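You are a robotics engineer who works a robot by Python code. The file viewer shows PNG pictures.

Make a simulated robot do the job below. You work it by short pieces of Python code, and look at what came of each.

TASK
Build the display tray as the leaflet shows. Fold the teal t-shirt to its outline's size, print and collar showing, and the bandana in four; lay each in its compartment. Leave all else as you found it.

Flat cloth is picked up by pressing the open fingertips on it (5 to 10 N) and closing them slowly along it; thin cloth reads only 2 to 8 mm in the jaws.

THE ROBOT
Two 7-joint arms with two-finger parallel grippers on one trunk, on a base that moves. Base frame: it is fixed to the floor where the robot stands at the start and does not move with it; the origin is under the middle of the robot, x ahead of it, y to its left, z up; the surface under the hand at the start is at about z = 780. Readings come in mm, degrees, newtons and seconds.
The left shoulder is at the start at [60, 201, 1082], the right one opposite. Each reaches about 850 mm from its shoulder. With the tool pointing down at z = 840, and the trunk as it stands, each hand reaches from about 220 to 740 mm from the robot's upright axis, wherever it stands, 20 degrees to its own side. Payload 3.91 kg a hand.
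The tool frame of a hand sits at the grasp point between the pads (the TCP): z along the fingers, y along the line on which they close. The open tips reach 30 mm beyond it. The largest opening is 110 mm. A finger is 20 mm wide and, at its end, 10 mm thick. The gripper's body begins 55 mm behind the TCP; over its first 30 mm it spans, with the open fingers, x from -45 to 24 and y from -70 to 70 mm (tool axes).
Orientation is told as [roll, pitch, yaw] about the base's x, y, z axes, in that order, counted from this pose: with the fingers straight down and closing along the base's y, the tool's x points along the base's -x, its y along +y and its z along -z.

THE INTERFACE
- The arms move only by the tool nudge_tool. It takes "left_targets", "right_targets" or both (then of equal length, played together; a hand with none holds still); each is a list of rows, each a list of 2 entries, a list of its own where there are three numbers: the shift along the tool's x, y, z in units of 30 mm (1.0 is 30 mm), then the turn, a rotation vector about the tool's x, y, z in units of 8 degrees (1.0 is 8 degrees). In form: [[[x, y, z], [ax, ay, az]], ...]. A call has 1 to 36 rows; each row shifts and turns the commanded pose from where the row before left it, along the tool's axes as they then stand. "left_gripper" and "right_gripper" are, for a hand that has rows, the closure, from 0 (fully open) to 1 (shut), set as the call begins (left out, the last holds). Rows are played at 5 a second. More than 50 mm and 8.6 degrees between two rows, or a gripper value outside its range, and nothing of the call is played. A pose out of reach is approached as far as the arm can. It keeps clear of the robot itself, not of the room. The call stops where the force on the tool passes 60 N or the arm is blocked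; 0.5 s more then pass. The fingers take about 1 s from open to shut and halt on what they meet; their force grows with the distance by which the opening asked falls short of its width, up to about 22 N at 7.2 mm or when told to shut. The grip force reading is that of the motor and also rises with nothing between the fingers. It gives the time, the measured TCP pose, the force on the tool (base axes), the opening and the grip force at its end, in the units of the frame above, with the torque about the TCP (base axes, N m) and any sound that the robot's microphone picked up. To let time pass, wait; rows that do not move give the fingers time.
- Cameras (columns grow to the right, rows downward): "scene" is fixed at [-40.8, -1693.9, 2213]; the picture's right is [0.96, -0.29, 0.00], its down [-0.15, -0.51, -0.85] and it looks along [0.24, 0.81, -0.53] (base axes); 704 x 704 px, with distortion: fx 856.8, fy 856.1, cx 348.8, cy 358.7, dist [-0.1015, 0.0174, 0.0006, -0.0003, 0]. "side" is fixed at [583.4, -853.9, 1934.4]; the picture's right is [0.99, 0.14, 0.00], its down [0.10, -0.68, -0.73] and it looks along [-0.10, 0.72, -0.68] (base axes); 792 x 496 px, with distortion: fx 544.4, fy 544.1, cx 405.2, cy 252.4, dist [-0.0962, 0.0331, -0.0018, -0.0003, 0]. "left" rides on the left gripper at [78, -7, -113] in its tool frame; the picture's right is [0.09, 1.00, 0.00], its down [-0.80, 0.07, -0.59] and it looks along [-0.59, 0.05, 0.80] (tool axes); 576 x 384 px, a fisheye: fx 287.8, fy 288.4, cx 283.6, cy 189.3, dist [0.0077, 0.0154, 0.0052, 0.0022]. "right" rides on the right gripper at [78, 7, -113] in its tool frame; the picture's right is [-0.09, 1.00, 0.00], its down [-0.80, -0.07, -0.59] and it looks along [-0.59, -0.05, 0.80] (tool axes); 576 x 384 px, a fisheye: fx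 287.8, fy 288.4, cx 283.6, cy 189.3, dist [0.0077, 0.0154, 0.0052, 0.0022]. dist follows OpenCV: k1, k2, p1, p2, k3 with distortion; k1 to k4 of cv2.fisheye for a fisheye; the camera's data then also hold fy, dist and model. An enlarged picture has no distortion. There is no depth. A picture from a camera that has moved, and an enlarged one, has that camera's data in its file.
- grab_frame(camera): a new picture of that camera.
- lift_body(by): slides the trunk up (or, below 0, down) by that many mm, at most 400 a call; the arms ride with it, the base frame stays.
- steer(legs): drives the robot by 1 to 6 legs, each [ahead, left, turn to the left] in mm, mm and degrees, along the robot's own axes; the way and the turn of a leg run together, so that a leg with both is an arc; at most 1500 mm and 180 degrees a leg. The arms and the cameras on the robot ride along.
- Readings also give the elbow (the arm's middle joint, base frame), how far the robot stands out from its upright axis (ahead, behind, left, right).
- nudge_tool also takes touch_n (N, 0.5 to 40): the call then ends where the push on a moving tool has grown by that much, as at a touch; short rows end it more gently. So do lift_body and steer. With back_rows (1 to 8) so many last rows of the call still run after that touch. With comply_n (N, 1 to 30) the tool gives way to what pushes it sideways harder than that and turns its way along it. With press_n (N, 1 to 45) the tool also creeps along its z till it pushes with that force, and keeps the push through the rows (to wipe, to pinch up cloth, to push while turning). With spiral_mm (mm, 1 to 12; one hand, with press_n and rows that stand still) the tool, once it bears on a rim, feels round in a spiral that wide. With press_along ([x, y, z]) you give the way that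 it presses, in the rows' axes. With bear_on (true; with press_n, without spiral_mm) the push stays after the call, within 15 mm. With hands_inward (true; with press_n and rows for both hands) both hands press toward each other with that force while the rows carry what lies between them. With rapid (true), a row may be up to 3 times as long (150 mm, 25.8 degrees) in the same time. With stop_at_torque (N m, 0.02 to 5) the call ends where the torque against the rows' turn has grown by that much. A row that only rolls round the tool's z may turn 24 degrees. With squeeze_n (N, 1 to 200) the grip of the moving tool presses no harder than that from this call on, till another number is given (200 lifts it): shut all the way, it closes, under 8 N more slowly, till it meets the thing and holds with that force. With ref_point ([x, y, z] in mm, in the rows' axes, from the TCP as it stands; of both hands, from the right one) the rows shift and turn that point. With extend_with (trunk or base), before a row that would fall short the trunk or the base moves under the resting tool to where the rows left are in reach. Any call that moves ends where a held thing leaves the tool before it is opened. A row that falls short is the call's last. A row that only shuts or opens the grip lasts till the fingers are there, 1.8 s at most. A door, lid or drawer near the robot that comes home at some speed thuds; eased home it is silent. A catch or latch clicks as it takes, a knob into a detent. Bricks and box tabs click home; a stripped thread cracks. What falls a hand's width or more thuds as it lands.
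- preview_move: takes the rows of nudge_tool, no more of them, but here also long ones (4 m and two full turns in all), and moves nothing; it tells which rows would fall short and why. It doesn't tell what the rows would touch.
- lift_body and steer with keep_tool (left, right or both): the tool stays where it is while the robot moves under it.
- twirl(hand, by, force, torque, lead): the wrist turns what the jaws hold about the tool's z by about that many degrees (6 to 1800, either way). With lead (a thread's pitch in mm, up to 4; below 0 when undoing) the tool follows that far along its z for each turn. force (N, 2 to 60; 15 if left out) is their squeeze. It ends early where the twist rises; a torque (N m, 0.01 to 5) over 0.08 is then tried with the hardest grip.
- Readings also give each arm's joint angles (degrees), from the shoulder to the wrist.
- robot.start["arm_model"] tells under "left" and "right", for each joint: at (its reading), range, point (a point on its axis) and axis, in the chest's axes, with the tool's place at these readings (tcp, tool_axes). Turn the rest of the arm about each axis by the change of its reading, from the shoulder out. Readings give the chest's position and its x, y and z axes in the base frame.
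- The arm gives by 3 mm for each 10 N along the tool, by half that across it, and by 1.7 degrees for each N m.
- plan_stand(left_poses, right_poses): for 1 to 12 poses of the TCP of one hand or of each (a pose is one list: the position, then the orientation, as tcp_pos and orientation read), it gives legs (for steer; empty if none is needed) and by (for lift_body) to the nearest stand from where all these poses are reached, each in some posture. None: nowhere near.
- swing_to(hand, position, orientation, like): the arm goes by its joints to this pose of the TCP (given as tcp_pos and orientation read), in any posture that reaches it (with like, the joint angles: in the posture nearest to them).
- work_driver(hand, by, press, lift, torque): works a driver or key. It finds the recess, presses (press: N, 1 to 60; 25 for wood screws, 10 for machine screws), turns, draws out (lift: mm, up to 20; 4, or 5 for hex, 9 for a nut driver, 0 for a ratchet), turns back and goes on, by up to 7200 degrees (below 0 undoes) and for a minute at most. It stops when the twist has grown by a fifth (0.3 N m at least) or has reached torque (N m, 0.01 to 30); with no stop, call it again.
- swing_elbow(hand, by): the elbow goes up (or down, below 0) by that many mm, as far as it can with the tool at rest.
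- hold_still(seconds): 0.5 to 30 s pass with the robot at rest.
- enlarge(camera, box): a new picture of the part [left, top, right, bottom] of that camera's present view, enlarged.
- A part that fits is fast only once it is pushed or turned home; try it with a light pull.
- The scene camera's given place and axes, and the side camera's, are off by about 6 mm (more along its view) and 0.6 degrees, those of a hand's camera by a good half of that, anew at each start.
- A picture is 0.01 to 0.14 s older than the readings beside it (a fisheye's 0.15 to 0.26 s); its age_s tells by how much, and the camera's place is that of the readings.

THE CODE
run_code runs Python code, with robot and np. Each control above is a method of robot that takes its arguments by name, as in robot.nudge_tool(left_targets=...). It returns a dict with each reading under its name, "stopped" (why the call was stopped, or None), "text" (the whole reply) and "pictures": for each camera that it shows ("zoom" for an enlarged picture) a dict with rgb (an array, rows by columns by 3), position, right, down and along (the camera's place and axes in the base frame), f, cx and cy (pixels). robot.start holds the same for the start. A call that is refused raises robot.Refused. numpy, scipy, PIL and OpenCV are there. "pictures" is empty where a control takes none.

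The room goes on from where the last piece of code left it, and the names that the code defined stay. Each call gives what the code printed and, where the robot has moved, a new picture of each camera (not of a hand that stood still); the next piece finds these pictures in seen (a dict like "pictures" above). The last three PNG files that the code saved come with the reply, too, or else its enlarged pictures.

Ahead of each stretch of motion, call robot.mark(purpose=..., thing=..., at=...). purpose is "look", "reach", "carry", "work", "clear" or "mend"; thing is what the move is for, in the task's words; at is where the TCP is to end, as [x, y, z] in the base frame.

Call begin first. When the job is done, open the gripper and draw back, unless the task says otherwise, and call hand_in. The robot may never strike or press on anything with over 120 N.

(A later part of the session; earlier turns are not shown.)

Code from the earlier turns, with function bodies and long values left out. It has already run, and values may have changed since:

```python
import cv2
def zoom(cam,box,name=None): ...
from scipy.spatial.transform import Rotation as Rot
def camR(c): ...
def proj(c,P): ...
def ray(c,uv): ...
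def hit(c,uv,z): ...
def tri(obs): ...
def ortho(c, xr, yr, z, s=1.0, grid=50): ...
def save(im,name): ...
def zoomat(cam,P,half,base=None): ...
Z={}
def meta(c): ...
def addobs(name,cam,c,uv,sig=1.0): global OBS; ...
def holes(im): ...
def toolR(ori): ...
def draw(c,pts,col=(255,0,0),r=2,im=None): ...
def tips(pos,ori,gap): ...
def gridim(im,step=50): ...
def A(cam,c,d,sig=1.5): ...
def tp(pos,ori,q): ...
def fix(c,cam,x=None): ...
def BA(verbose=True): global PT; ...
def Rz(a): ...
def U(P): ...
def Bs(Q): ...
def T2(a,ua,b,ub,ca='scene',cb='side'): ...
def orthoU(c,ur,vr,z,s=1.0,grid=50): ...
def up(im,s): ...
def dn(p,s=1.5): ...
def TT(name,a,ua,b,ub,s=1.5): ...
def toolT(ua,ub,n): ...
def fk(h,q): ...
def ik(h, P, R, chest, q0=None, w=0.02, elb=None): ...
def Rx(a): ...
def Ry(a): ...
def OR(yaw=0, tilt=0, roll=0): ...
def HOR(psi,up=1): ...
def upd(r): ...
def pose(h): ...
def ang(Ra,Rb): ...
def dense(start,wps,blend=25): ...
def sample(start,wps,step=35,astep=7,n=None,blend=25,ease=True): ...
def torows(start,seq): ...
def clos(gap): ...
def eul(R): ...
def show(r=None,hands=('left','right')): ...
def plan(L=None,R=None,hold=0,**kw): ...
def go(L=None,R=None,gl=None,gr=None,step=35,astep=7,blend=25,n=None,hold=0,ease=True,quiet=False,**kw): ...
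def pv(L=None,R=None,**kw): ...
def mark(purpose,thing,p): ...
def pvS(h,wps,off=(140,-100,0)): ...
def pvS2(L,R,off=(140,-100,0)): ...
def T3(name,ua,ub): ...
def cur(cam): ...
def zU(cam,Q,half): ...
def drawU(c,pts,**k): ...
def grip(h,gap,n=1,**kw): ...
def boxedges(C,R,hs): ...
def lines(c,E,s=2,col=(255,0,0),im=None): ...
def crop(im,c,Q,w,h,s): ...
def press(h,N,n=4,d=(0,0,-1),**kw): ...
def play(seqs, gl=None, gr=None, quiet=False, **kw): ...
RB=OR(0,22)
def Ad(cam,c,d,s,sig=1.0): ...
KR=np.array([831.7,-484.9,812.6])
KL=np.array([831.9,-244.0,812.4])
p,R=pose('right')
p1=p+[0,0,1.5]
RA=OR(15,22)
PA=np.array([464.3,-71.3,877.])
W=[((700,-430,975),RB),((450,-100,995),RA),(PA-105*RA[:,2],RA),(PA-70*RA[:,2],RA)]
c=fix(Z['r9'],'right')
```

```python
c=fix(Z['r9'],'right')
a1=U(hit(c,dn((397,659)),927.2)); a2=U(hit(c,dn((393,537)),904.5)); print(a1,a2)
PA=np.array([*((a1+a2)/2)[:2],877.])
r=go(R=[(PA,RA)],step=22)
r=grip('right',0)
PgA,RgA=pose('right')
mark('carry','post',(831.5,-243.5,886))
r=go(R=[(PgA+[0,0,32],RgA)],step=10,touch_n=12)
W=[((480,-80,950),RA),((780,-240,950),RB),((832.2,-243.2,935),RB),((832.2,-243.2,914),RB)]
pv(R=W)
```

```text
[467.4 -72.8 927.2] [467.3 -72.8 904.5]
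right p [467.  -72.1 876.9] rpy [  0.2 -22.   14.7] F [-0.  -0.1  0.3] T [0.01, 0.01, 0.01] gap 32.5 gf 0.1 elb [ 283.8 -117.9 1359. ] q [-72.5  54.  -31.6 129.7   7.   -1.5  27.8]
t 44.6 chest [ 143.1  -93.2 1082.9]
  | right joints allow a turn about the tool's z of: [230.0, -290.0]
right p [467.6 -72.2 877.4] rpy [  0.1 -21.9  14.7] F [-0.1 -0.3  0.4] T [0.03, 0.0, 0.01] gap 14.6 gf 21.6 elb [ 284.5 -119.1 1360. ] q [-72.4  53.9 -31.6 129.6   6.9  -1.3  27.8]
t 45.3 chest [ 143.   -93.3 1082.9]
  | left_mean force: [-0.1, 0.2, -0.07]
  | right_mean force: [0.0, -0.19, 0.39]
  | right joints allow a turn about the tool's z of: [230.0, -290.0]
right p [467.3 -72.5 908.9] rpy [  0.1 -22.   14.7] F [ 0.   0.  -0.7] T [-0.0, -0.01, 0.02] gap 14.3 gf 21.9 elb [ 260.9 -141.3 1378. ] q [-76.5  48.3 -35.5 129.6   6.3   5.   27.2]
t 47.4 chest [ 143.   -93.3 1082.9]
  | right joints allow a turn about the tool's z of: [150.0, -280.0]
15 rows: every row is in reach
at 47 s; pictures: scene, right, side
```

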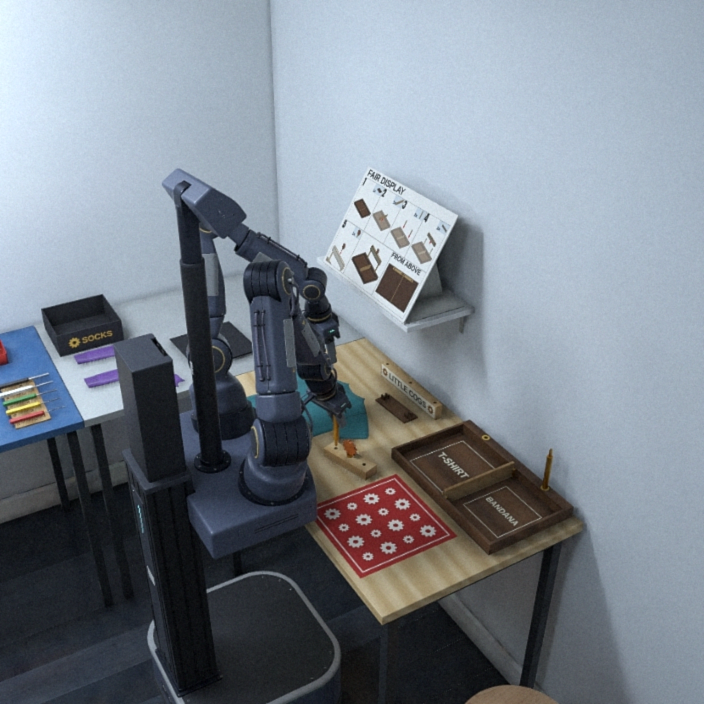

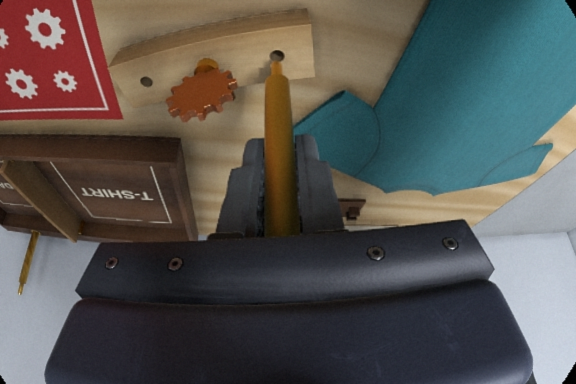

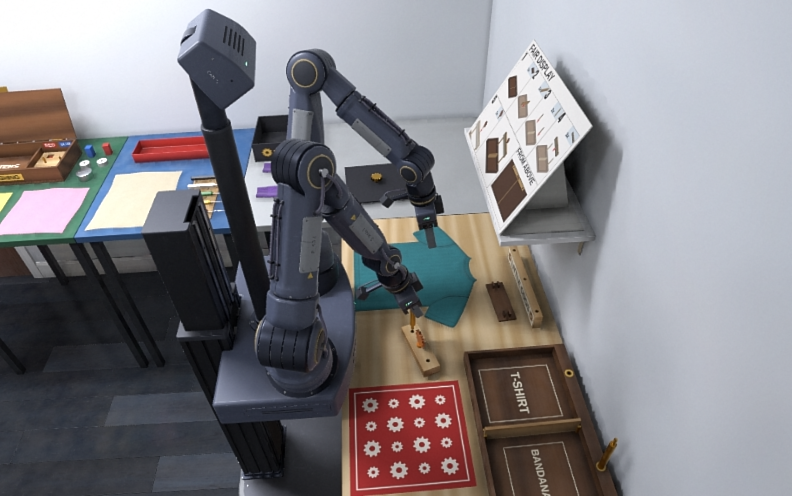

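```python
Z['r5']=zoom('right',[230,20,330,120]); refA=pose('right')
W=[((485,-78,958),RA),((640,-205,958),OR(8,22)),((790,-243,952),RB),((832.8,-243.2,935),RB),((832.8,-243.2,914),RB)]
r=go(R=W,hold=1,blend=20)
Z['r6']=zoom('right',[230,20,330,120])
Z['sc_p']=zU('scene',KL+[0,0,40],50); Z['si_p']=zU('side',KL+[0,0,40],66)
save(np.hstack([Z['r5']['rgb'],Z['r6']['rgb']]),'a.png')
save(up(Z['sc_p']['rgb'],1.5),'b.png'); save(up(Z['si_p']['rgb'],2),'c.png')
```

```text
right p [ 832.9 -241.5  913.5] rpy [  0.1 -21.8   0.4] F [ 0.2  0.1 -0.4] T [-0.02, 0.04, 0.01] gap 14.3 gf 22.0 elb [ 485.8 -251.7 1263. ] q [-19.7  62.8 -29.   62.8   5.8  37.7   1.9]
t 51.4 chest [ 144.1  -93.7 1083. ]
  | right joints allow a turn about the tool's z of: [200.0, -210.0]
at 51 s; pictures: scene, right, side, a.png, b.png, c.png
```

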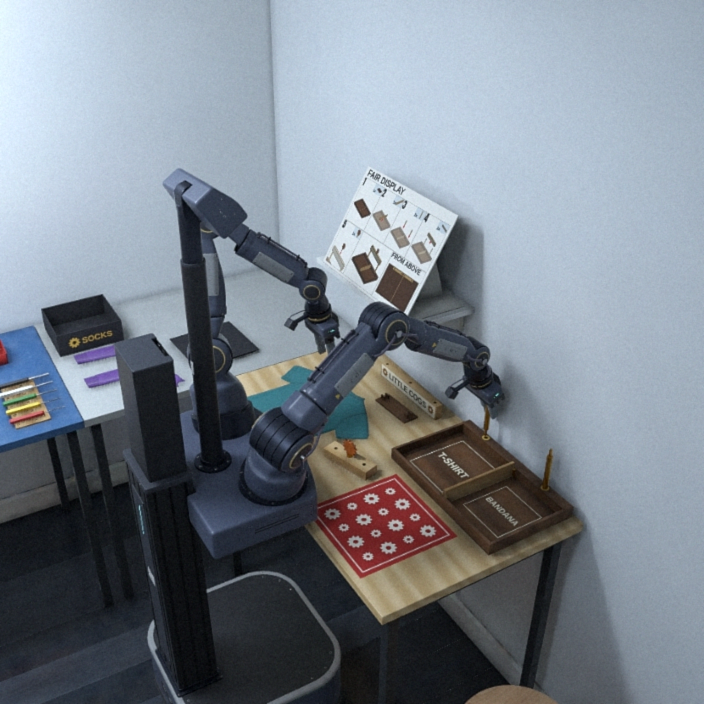

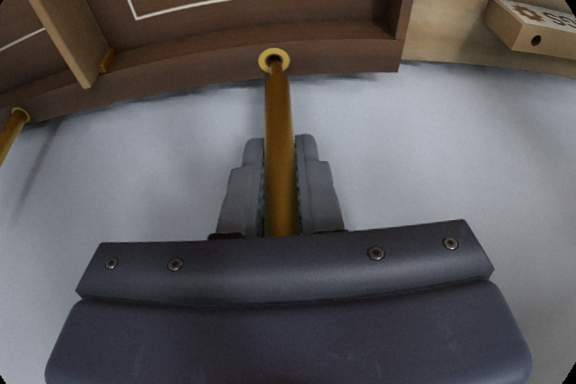

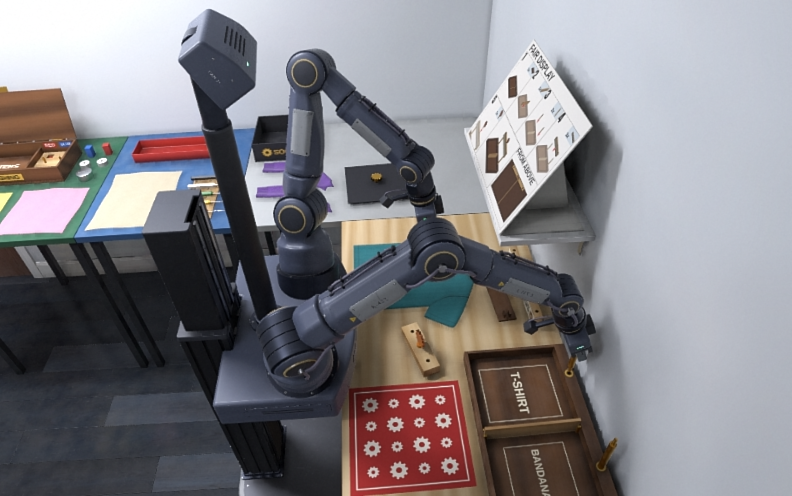

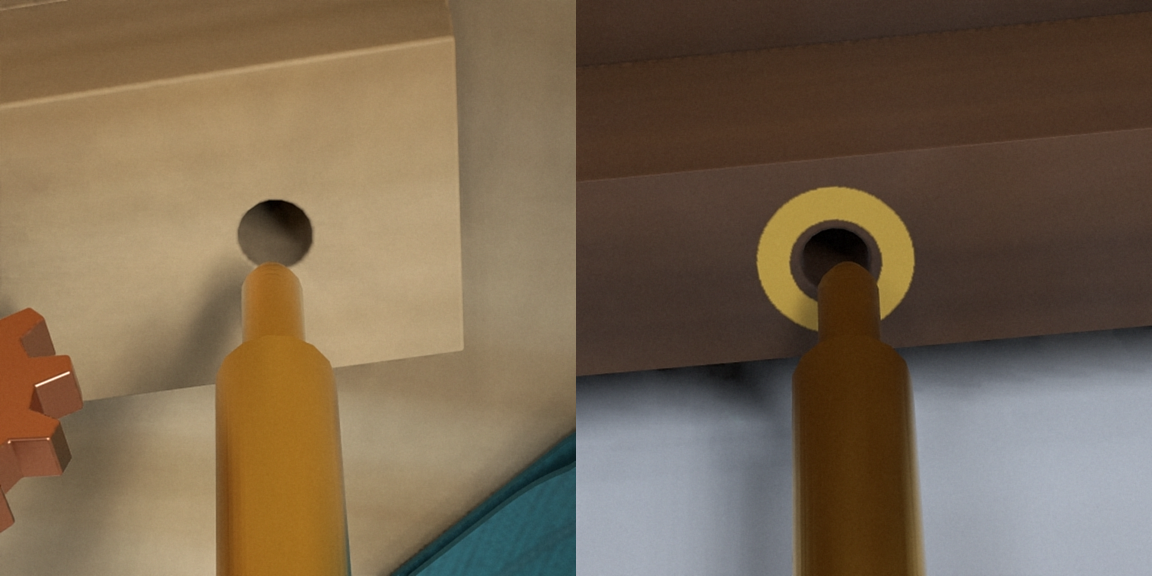

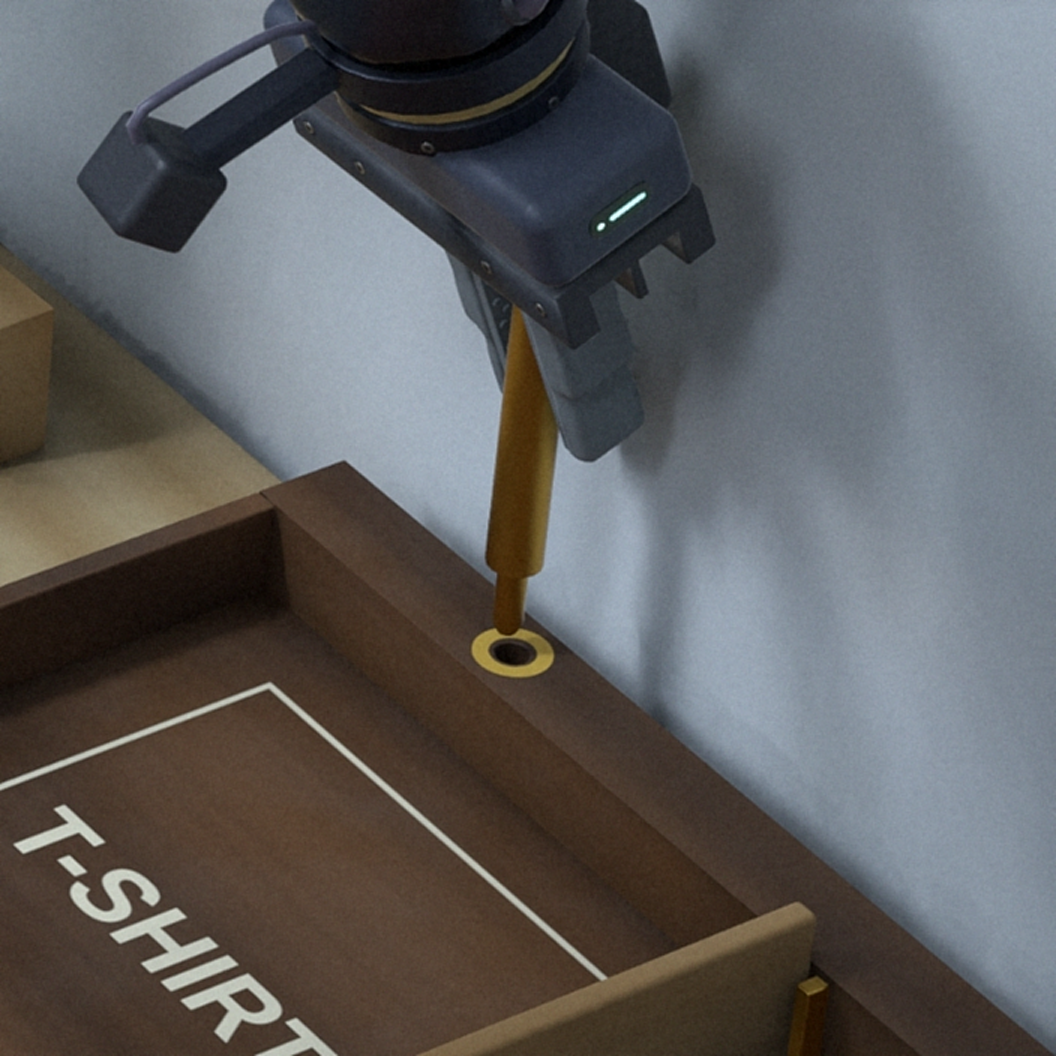

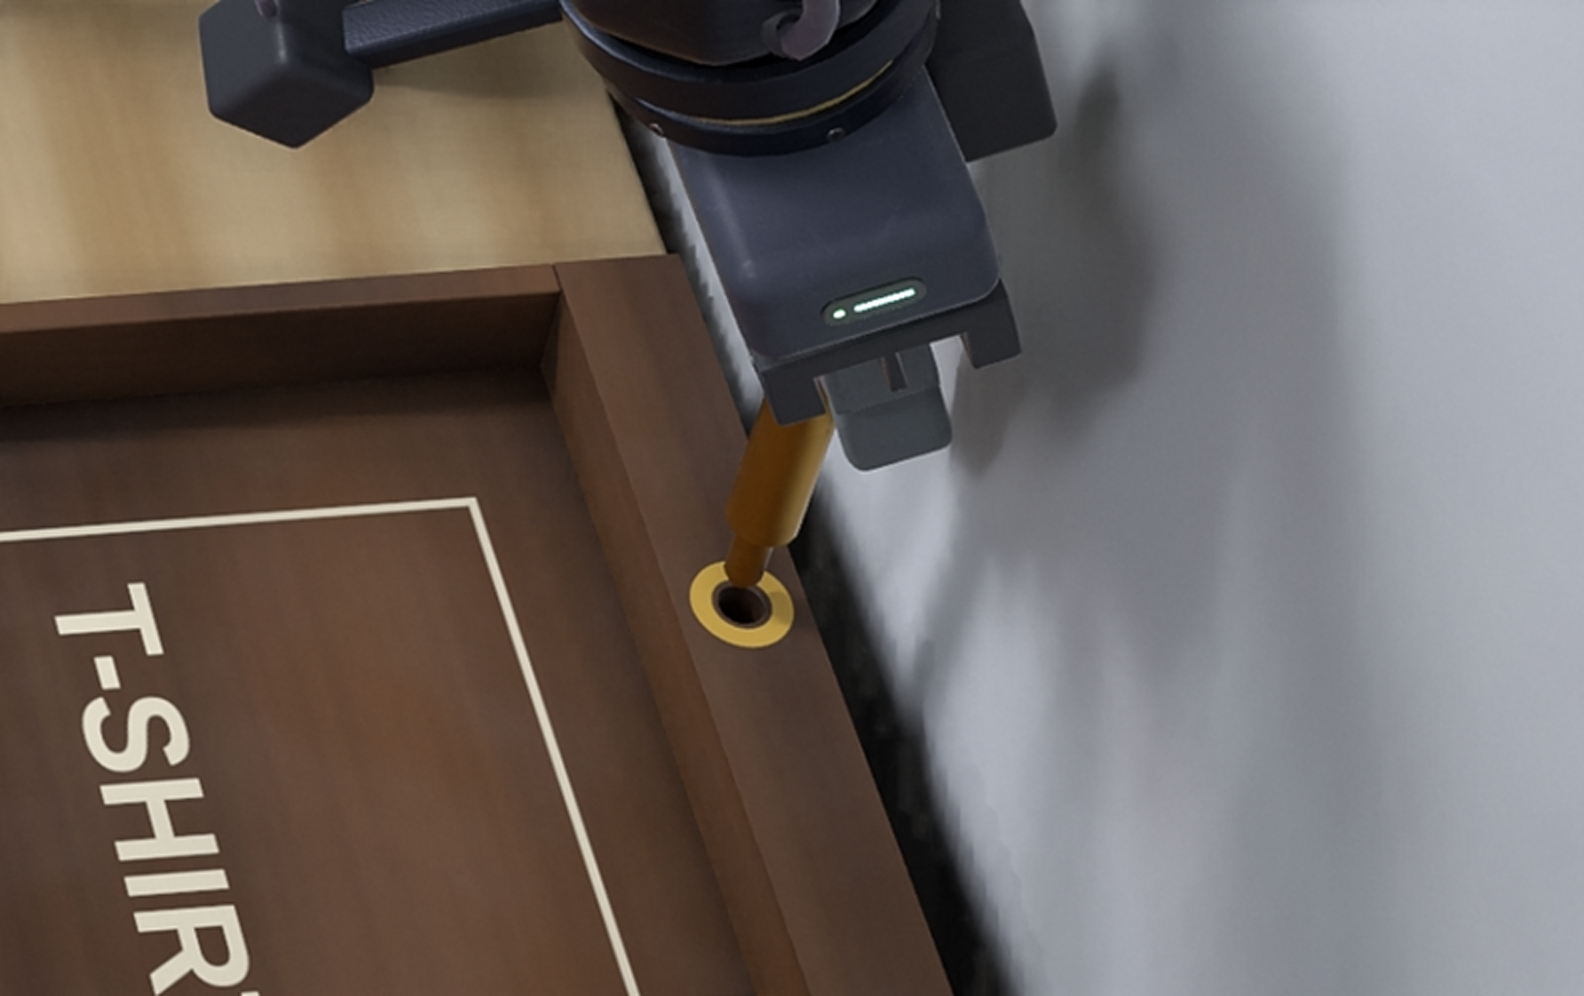

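```python
P1,res=tri([(fix(Z['r6'],'right'),(271.5,279)),(fix(Z['sc_p'],'scene'),dn((508,627))),(fix(Z['si_p'],'side'),dn((742,576),2))]); print('tip',U(P1),res)
P2,res=tri([(fix(Z['r6'],'right'),(259.5,259)),(fix(Z['sc_p'],'scene'),dn((513,652))),(fix(Z['si_p'],'side'),dn((742,604),2))]); print('socket',U(P2),res)
d=U(P2-P1); print(d)
p,R=pose('right')
assert np.abs(d[:2]).max()<5
r=go(R=[(p+[d[0],d[1],-2.5],R),(p+[d[0],d[1],-33],R)],step=4,blend=0,ease=False,touch_n=10)
Z['sc_p']=zU('scene',KL+[0,0,30],40); Z['r7']=zoom('right',[230,40,330,140])
save(np.hstack([Z['sc_p']['rgb'],cv2.resize(Z['r7']['rgb'],(704,704))]),'a.png')
```

```text
tip [ 831.5 -241.7  818.8] [0.2 0.2 0.1]
socket [ 832.7 -243.4  811.4] [0.2 0.1 0.3]
[ 1.2 -1.7 -7.4]
right p [ 834.  -243.1  885.3] rpy [  0.1 -22.    0.4] F [-1.3 -0.6  9. ] T [0.02, 0.07, 0.0] gap 14.3 gf 21.5 elb [ 495.  -251.8 1247. ] q [-18.1  65.7 -28.3  62.5   6.   34.8   1.7]
t 53.5 chest [ 143.1  -93.7 1083.2]
  | right joints allow a turn about the tool's z of: [200.0, -210.0]
at 54 s; pictures: scene, right, side, a.png
```

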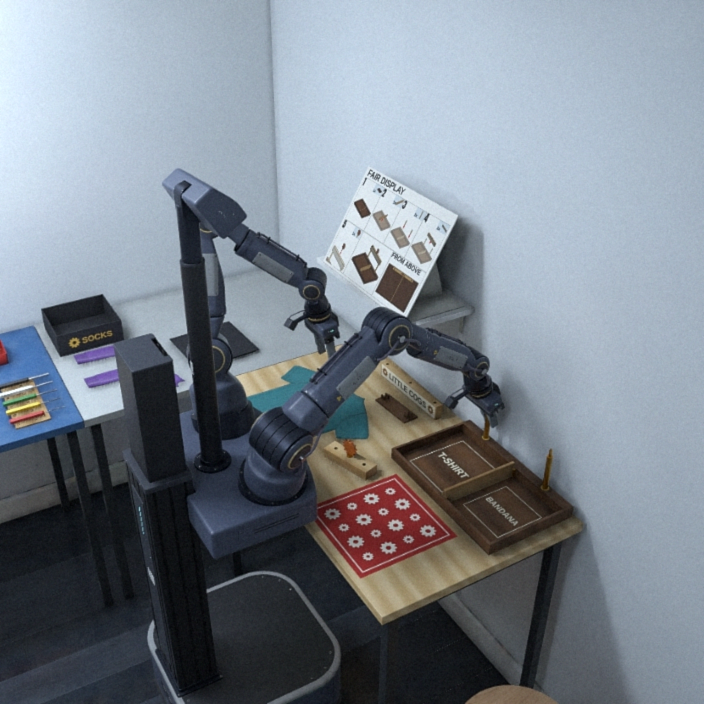

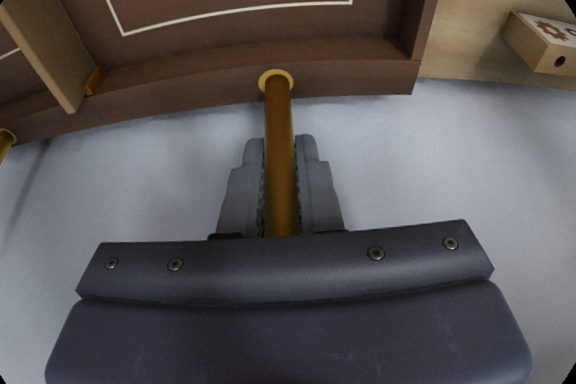

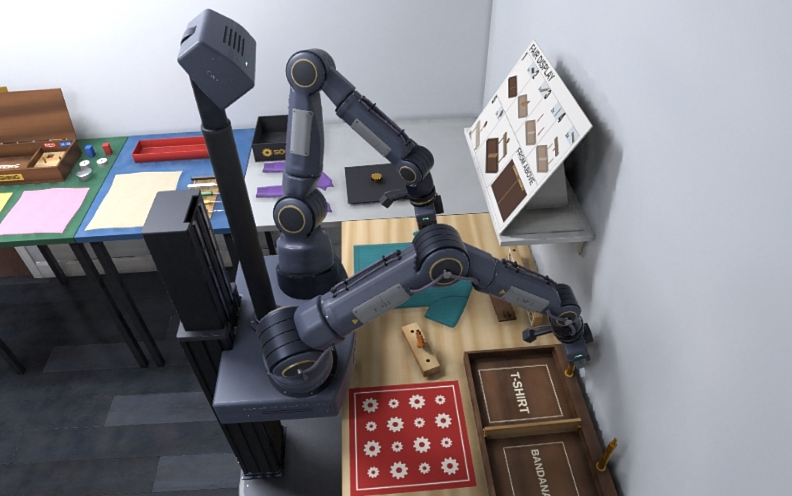

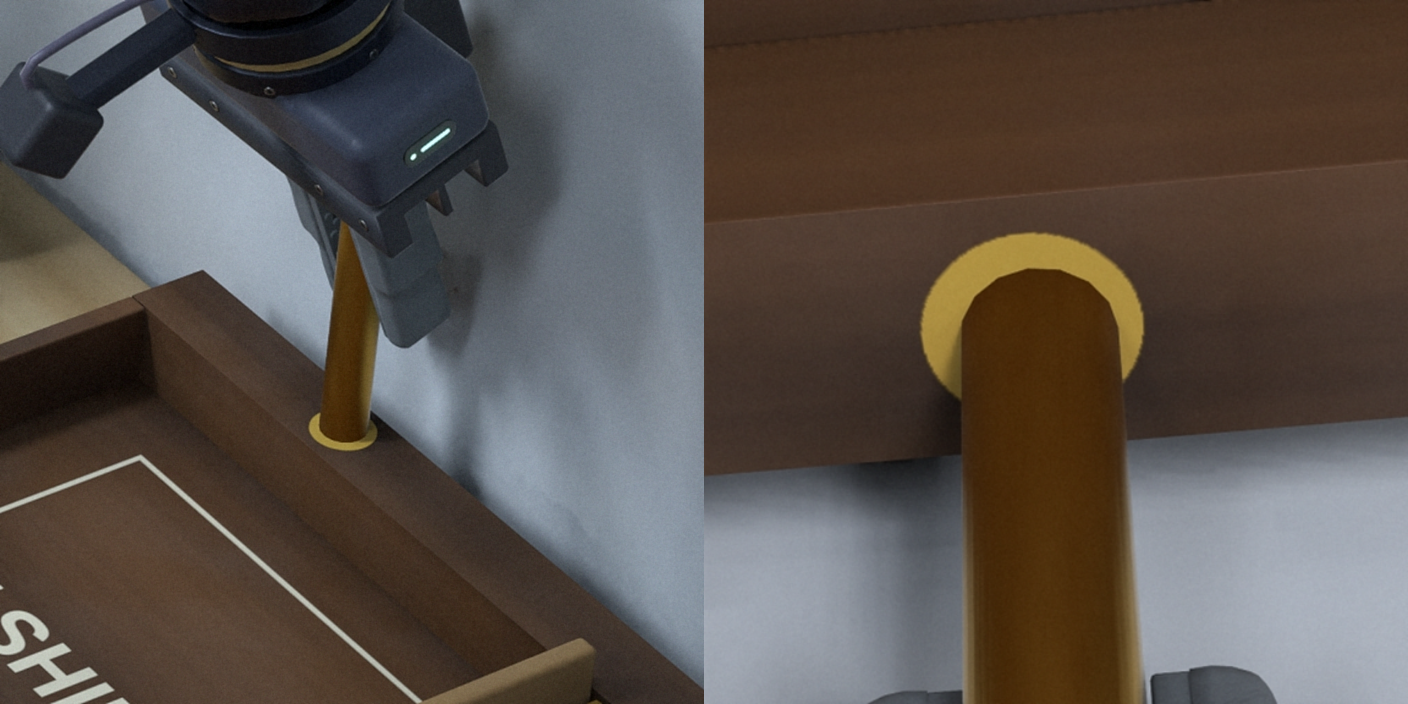

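```python
mark('work','post',pose('right')[0])
r=press('right',22,4)
a=zU('scene',KL+[0,0,30],40); b=zoom('right',[230,40,330,140])
top=np.hstack([up(Z['sc_p']['rgb'][380:470,290:400],5),up(a['rgb'][380:470,290:400],5)])
bot=np.hstack([up(Z['r7']['rgb'][170:350,160:380],2.5),up(b['rgb'][170:350,160:380],2.5)])
save(np.vstack([top,bot]),'a.png')
```

```text
right p [ 835.8 -243.2  883.1] rpy [  0.1 -22.3   0.4] F [-1.3 -1.6 18.6] T [-0.06, 0.12, 0.0] gap 14.6 gf 21.9 elb [ 496. -252. 1244.] q [-17.9  66.1 -28.2  62.    6.1  34.4   1.8]
t 54.6 chest [ 142.5  -93.6 1083.1]
  | left_mean force: [0.39, 0.33, -0.03]
  | right_mean force: [-1.61, -1.47, 16.84]
  | right joints allow a turn about the tool's z of: [200.0, -210.0]
at 55 s; pictures: scene, side, a.png
```

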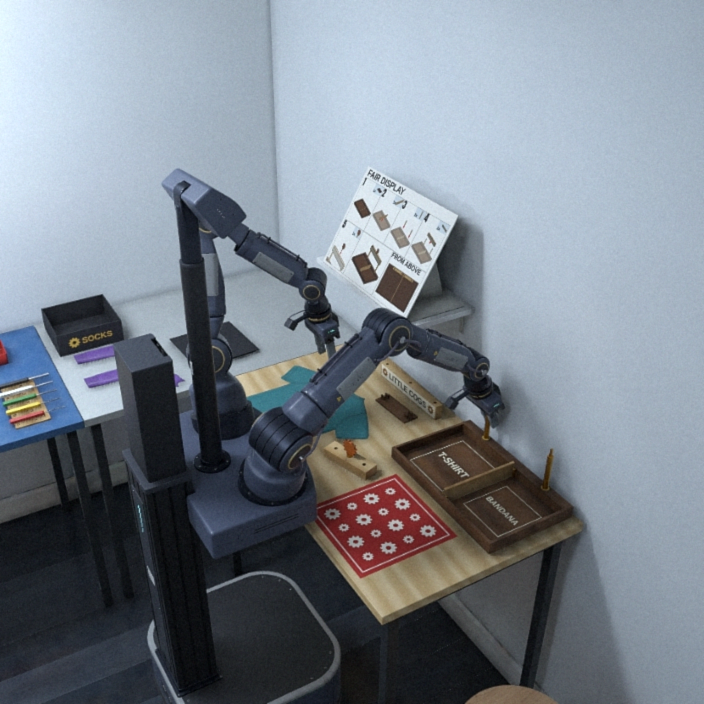

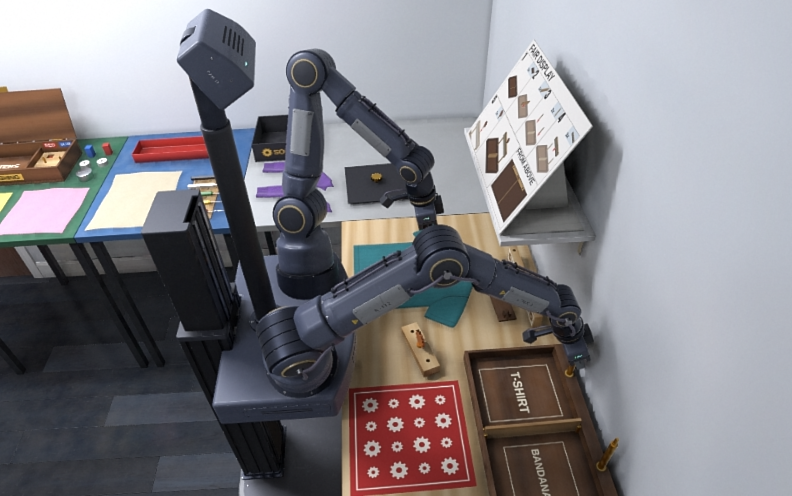

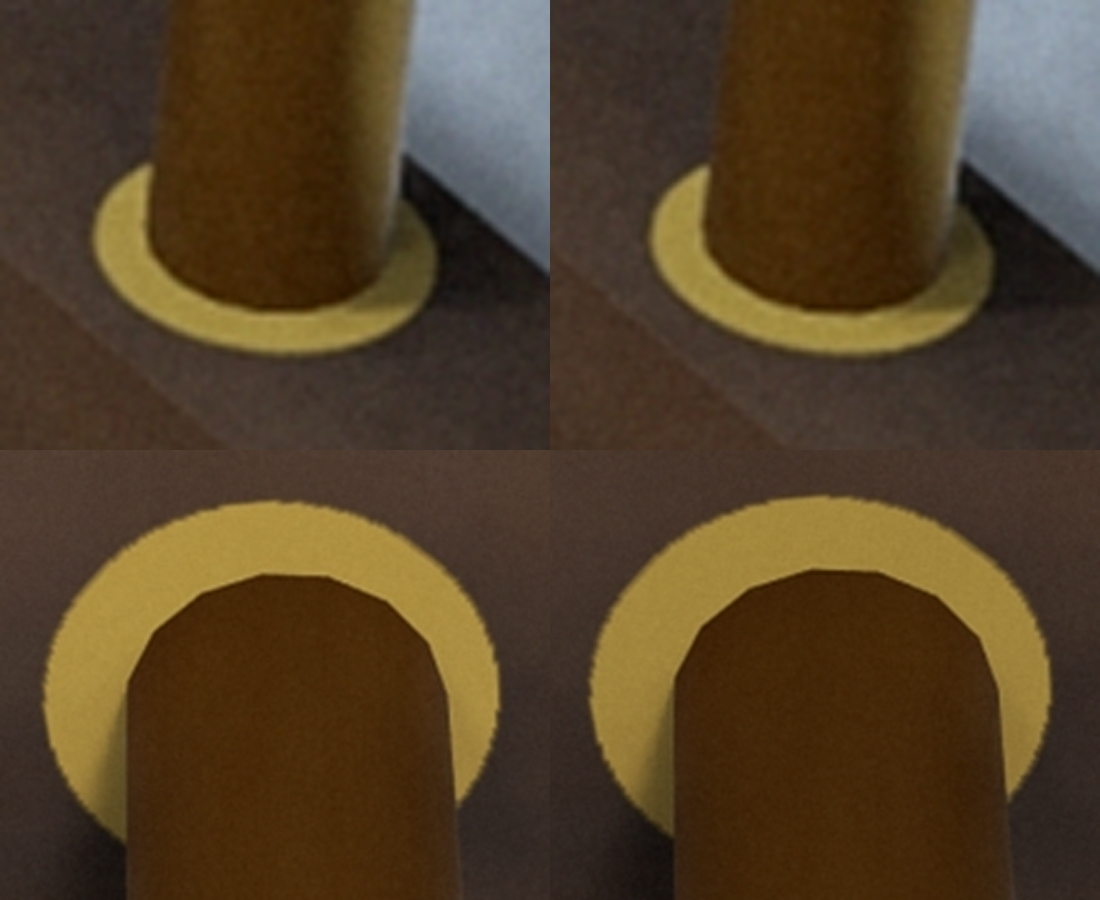

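```python
p,R=pose('right'); p1=p+[-0.8,0,10]
mark('clear','post',p1-60*R[:,2]-[30,0,10])
r=play({'right':[(p1,R)]*3+sample((p1,R),[(p1-50*R[:,2],R),(p1-60*R[:,2]-[30,0,0],R)],step=30,ease=False,blend=10)},gr=46)
RS=OR(91.4,40); PS=np.array([797.9,12,812.])
W=[((735,-190,925),OR(35,30)),((745,-90,888),OR(80,39)),((792,-45,876),RS),(PS-62*RS[:,2],RS)]
pv(R=W)
mark('reach','sign',PS)
r=go(R=W,blend=20)
Z['r9']=zoom('right',[170,0,390,220]); c=fix(Z['r9'],'right')
SC=np.array([796.5,70,799.7]); 
save(lines(c,boxedges(SC,Rz(91.4),np.array([140,11,22.3])),1.5),'a.png')
```

```text
right p [ 780.8 -243.4  938.3] rpy [  0.  -22.1   0.4] F [0.2 0.1 0.1] T [0.01, 0.03, 0.0] gap 45.6 gf 0.0 elb [ 448.3 -254.4 1312. ] q [-25.2  53.5 -30.8  78.5   3.9  32.1   3. ]
t 56.4 chest [ 144.   -93.8 1083. ]
  | right joints allow a turn about the tool's z of: [200.0, -210.0]
16 rows: every row is in reach
right p [798.6 -28.  859.7] rpy [  0.3 -40.   91.1] F [-0.2 -0.1  0.4] T [-0.02, -0.04, -0.02] gap 45.6 gf 0.1 elb [ 538.6 -298.8 1117. ] q [ -1.2  84.2  28.7  37.3 -10.   58.9 -81.6]
t 60.4 chest [ 144.2  -93.7 1083. ]
  | right joints allow a turn about the tool's z of: [270.0, -100.0]
at 61 s; pictures: scene, right, side, a.png
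```

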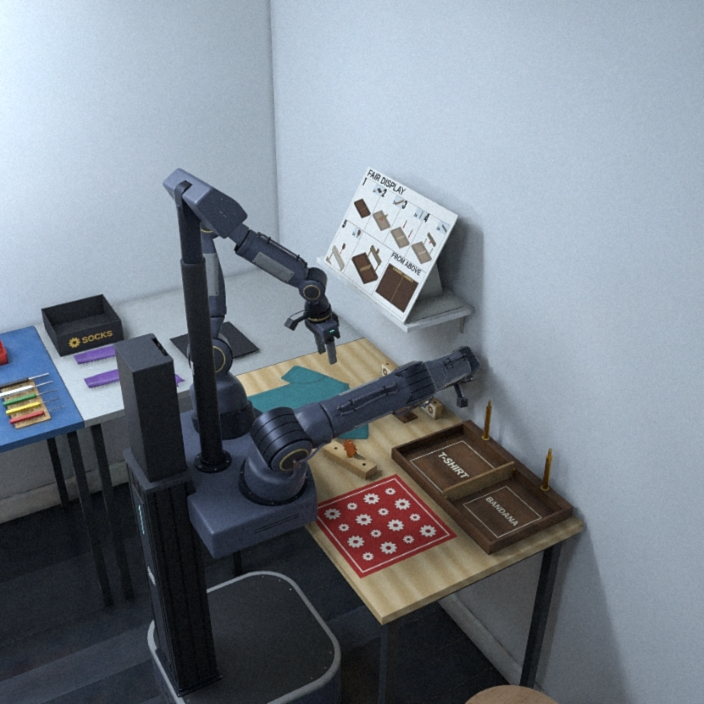

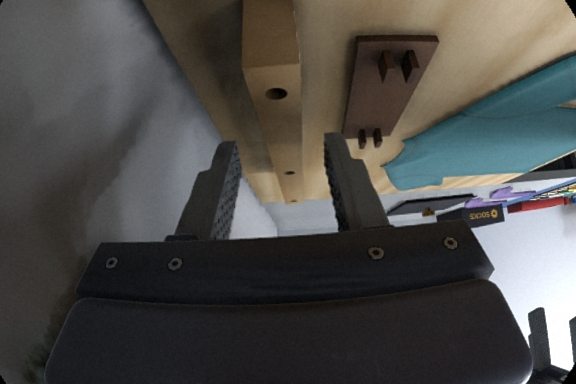

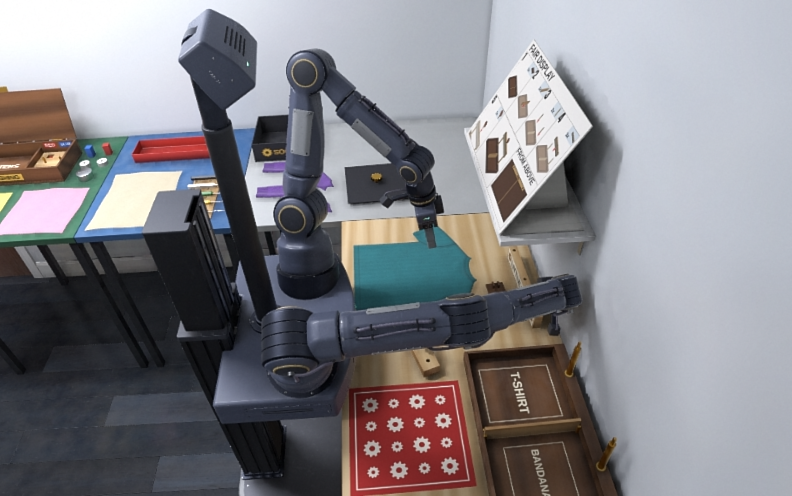

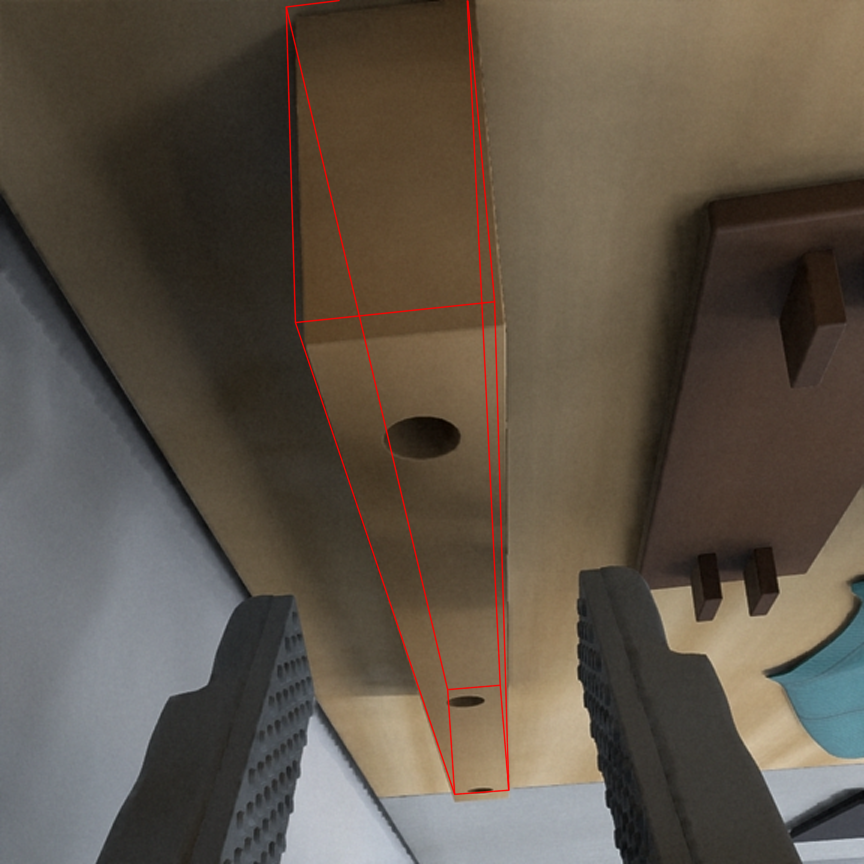

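```python
PS=np.array([797.3,12,814.])
r=go(R=[(PS,RS)],step=22)
r=grip('right',0)
PgS,RgS=pose('right')
mark('carry','sign',(690,-265,930))
r=go(R=[(PgS+[-3,-8,30],RgS)],step=14)
```

```text
right p [798.5  12.8 814.3] rpy [  0.3 -40.   91. ] F [-0.1 -0.2  0.3] T [0.0, -0.03, -0.01] gap 45.6 gf 0.2 elb [ 538.3 -255.6 1074. ] q [ -5.5  93.7  28.5  26.8 -10.   58.9 -82.3]
t 64.5 chest [ 144.2  -93.5 1083. ]
  | right joints allow a turn about the tool's z of: [260.0, -90.0]
right p [798.1  12.  814.2] rpy [  0.1 -40.1  91.2] F [-0.8 -0.2  0.2] T [0.02, -0.04, 0.0] gap 21.8 gf 21.9 elb [ 538.8 -257.8 1075. ] q [ -5.2  93.4  28.6  27.5  -9.9  58.5 -82.6]
t 65.6 chest [ 144.2  -93.5 1083. ]
  | left_mean force: [0.29, 0.33, 0.01]
  | right_mean force: [-0.36, -0.34, 0.32]
  | right joints allow a turn about the tool's z of: [260.0, -90.0]
right p [795.2   3.9 844.3] rpy [  0.  -39.9  91.2] F [-0.2 -0.1 -1.2] T [-0.07, -0.04, -0.02] gap 21.8 gf 22.2 elb [ 539.1 -274.3 1104. ] q [ -4.3  87.9  28.3  34.1  -9.9  57.4 -80.6]
t 66.7 chest [ 144.3  -93.5 1083. ]
  | right joints allow a turn about the tool's z of: [270.0, -100.0]
at 67 s; pictures: scene, right, side
```

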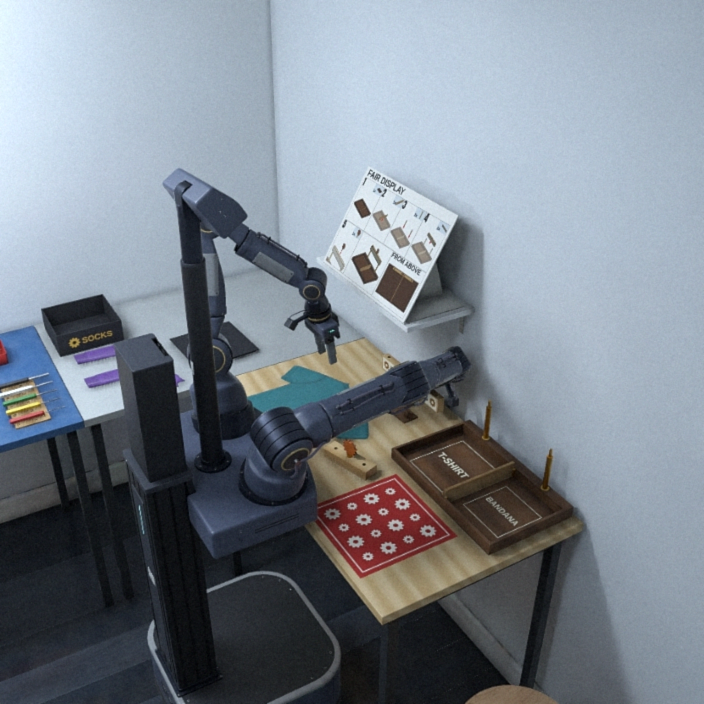

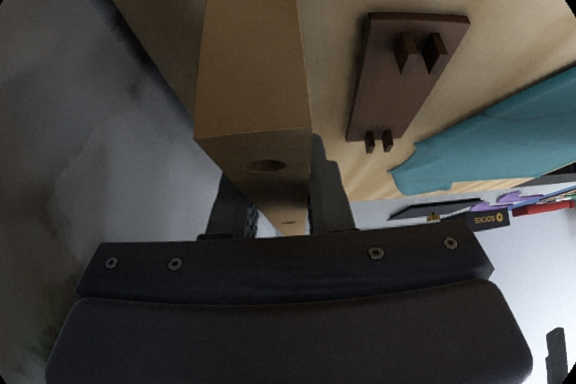

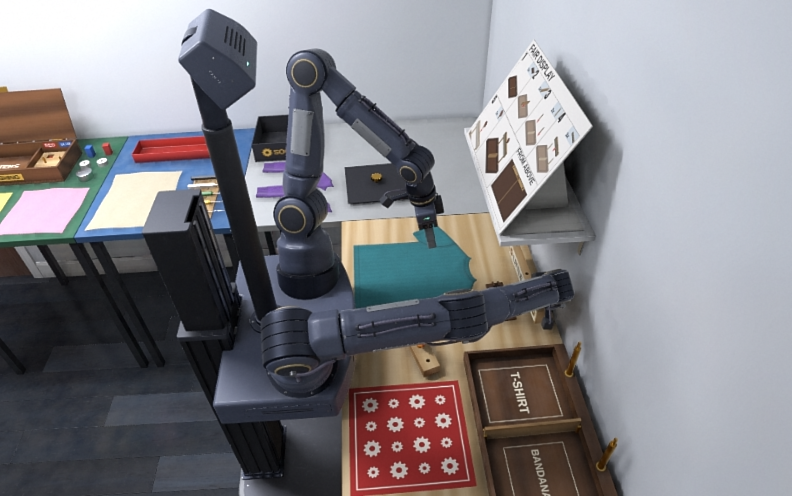

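```python
RH=OR(90,40); PH=np.array([700,-308,964.])
RL=HOR(-25)
SCin=RgS.T@(np.array([796.0,70,801.0])-PgS); SRin=RgS.T@Rz(91.2)
SCh=PH+RH@SCin; print('sign centre at handover',SCh)
PLg=SCh+[0,3,0]-12*RL[:,2]
WR=[((742,-40,880),RS),((700,-150,942),RH),(PH,RH)]
WL=[((530,-20,1000),Rot.from_matrix(pose('left')[1]).as_matrix()@Rot.from_rotvec(0.5*Rot.from_matrix(pose('left')[1].T@RL).as_rotvec()).as_matrix()),(PLg-115*RL[:,2],RL),(PLg-70*RL[:,2],RL)]
pv(L=WL,R=WR)
a={'left_targets':torows(pose('left'),WL+[(PLg,RL),(PLg,RL),(PLg,RL),((821,-356,975),RL),((821,-356,933),RL)]),'right_targets':torows(pose('right'),WR+[(PH,RH),(PH-70*RH[:,2],RH),((450,-430,1020),OR(15,22)),((450,-430,1020),OR(15,22)),((450,-430,1020),OR(15,22))])}
print(robot.preview_move(**a)['text'])
```

```text
sign centre at handover [ 699.2 -250.   950.7]
21 rows: every row is in reach
Traceback (most recent call last):
  File "code48", line 10, in <module>
    a={'left_targets':torows(pose('left'),WL+[(PLg,RL),(PLg,RL),(PLg,RL),((821,-356,975),RL),((821,-356,933),RL)]),'right_targets':torows(pose('right'),WR+[(PH,RH),(PH-70*RH[:,2],RH),((450,-430,1020),OR(15,22)),((450,-430,1020),OR(15,22)),((450,-430,1020),OR(15,22))])}
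                      ~~~~~~^^^^^^^^^^^^^^^^^^^^^^^^^^^^^^^^^^^^^^^^^^^^^^^^^^^^^^^^^^^^^^^^^^^^^^^^^^^^^^^^^^^^^^
  File "code19", line 50, in torows
    rows.append([(R.T@(p2-p)/30).tolist(),(np.degrees(Rot.from_matrix(R.T@R2).as_rotvec())/8).tolist()]); p,R=p2,R2
                       ~~^~
TypeError: unsupported operand type(s) for -: 'tuple' and 'tuple'
at 67 s; pictures: scene, side
```

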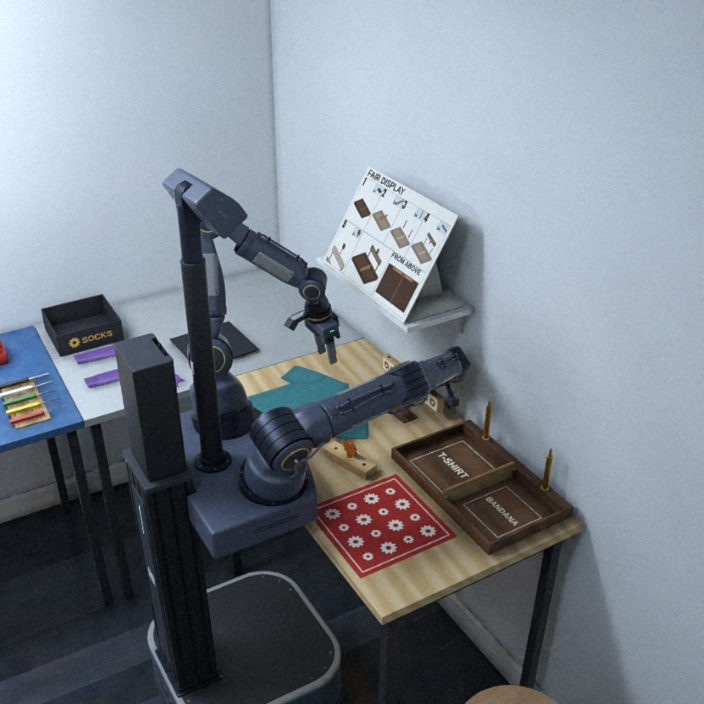

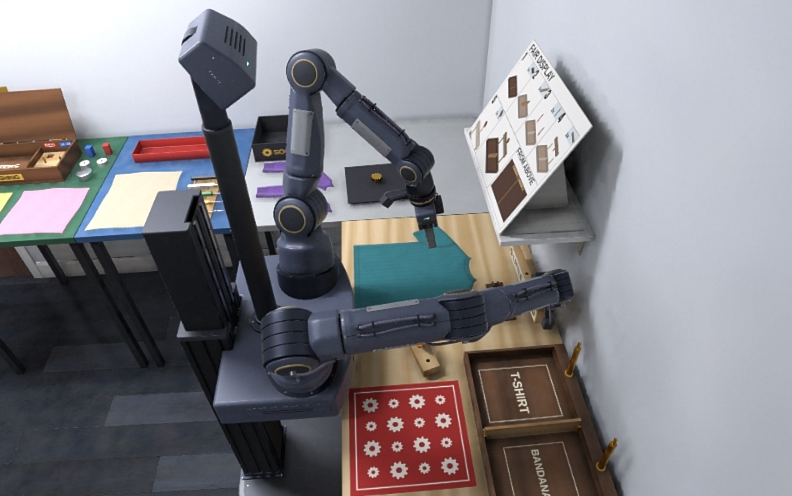

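```python
def torows(start,seq):
    p,R=start; rows=[]
    for p2,R2 in seq:
        p2=np.array(p2,float)
        rows.append([(R.T@(p2-p)/30).tolist(),(np.degrees(Rot.from_matrix(R.T@R2).as_rotvec())/8).tolist()]); p,R=p2,R2
    return rows
park=((450,-420,1000),OR(15,22))
a={'left_targets':torows(pose('left'),WL+[(PLg,RL),(PLg,RL),(PLg,RL),((821,-356,975),RL),((821,-356,933),RL)]),'right_targets':torows(pose('right'),WR+[(PH,RH),(PH-70*RH[:,2],RH),park,park,park])}
print(robot.preview_move(**a)['text'])
for p,R in sample(pose('left'),WL,n=10): print(p,'cam',p+R@[85,-7,-120],'wrist',p-205*R[:,2])
```

```text
every row is in reach
[ 521.5   63.7 1017.6] cam [ 406.6   59.9 1109.6] wrist [ 465.3   52.6 1214.4]
[ 523.9   40.  1012.6] cam [ 395.3   46.3 1083.9] wrist [ 432.4   16.6 1194.6]
[ 526.3   16.2 1007.6] cam [ 389.6   37.2 1058.1] wrist [ 401.3  -11.1 1167.8]
[ 528.7   -7.6 1002.6] cam [ 390.3   31.7 1033.5] wrist [ 374.4  -30.2 1135.6]
[536.3 -40.1 994.3] cam [ 402.4   19.5 1008.4] wrist [ 359.1  -49.8 1096.9]
[549.4 -82.2 982.3] cam [426.2  -1.5 983.7] wrist [ 357.4  -71.6 1053.4]
[ 562.5 -124.2  970.3] cam [455.3 -23.5 964. ] wrist [ 365.   -87.6 1011.3]
[ 575.6 -166.3  958.4] cam [488.4 -47.9 949.8] wrist [382.2 -99.8 972.7]
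[ 600.1 -200.5  950.8] cam [527.1 -72.8 943.8] wrist [ 414.2 -114.1  951. ]
[ 624.8 -212.3  950.7] cam [552.  -84.5 943.7] wrist [ 439.  -125.7  950.7]
at 67 s; pictures: scene, side
```

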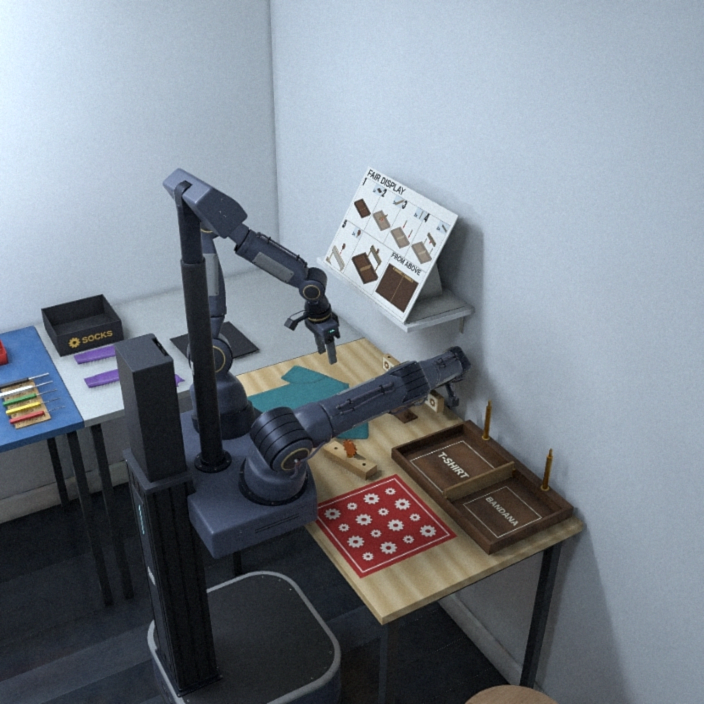

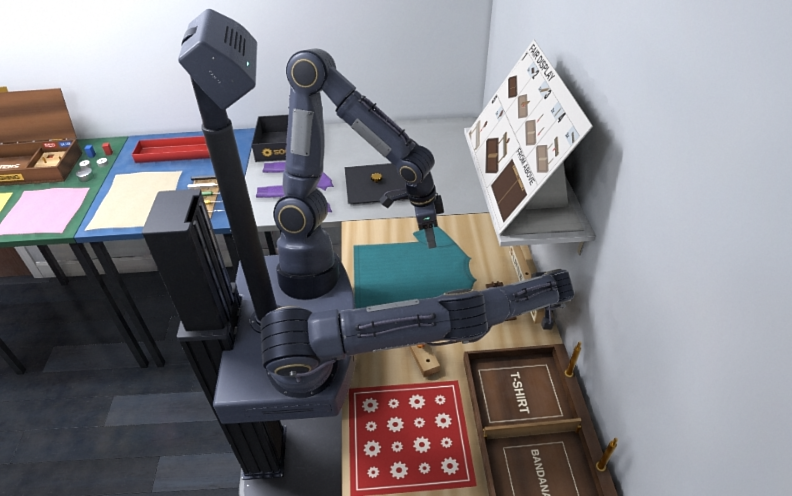

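```python
mark('carry','sign',PH)
r=go(L=WL,R=WR,gl=75,hold=1)
p,R=pose('right'); SCh=p+R@SCin; SRh=R@SRin; print(SCh,Rot.from_matrix(SRh).as_euler('xyz',degrees=True))
E=boxedges(SCh,SRh,np.array([140,11,22.5]))
Z['l5']=zoom('left',[90,0,480,300]); Z['si_h']=zU('side',SCh,100)
save(lines(fix(Z['l5'],'left'),E,1.5),'a.png'); save(lines(fix(Z['si_h'],'side'),E,1.5),'b.png')
```

```text
left p [ 624.5 -213.1  950.3] rpy [  89.9    0.1 -115. ] F [ 1.7  1.3 -0.6] T [-0.04, -0.06, -0.26] gap 75.6 gf 0.1 elb [ 397.  -102.9 1260. ] q [ -52.9   73.9  -16.8  113.6 -159.3   81.8   89.3]
right p [ 700.3 -308.6  963. ] rpy [ -0.  -40.2  90.3] F [-0.4 -0.1 -1.2] T [-0.05, -0.05, -0.03] gap 21.8 gf 21.8 elb [ 417.6 -502.8 1242. ] q [ 33.4  49.4  34.2  74.5  -5.9  64.9 -96.3]
t 71.8 chest [ 144.1  -95.7 1083.4]
  | left joints allow a turn about the tool's z of: [100.0, -90.0]
  | right joints allow a turn about the tool's z of: [300.0, -100.0]
[ 699.2 -250.5  949.9] [-0.1 -0.1 90.2]
at 72 s; pictures: scene, right, left, side, a.png, b.png
```

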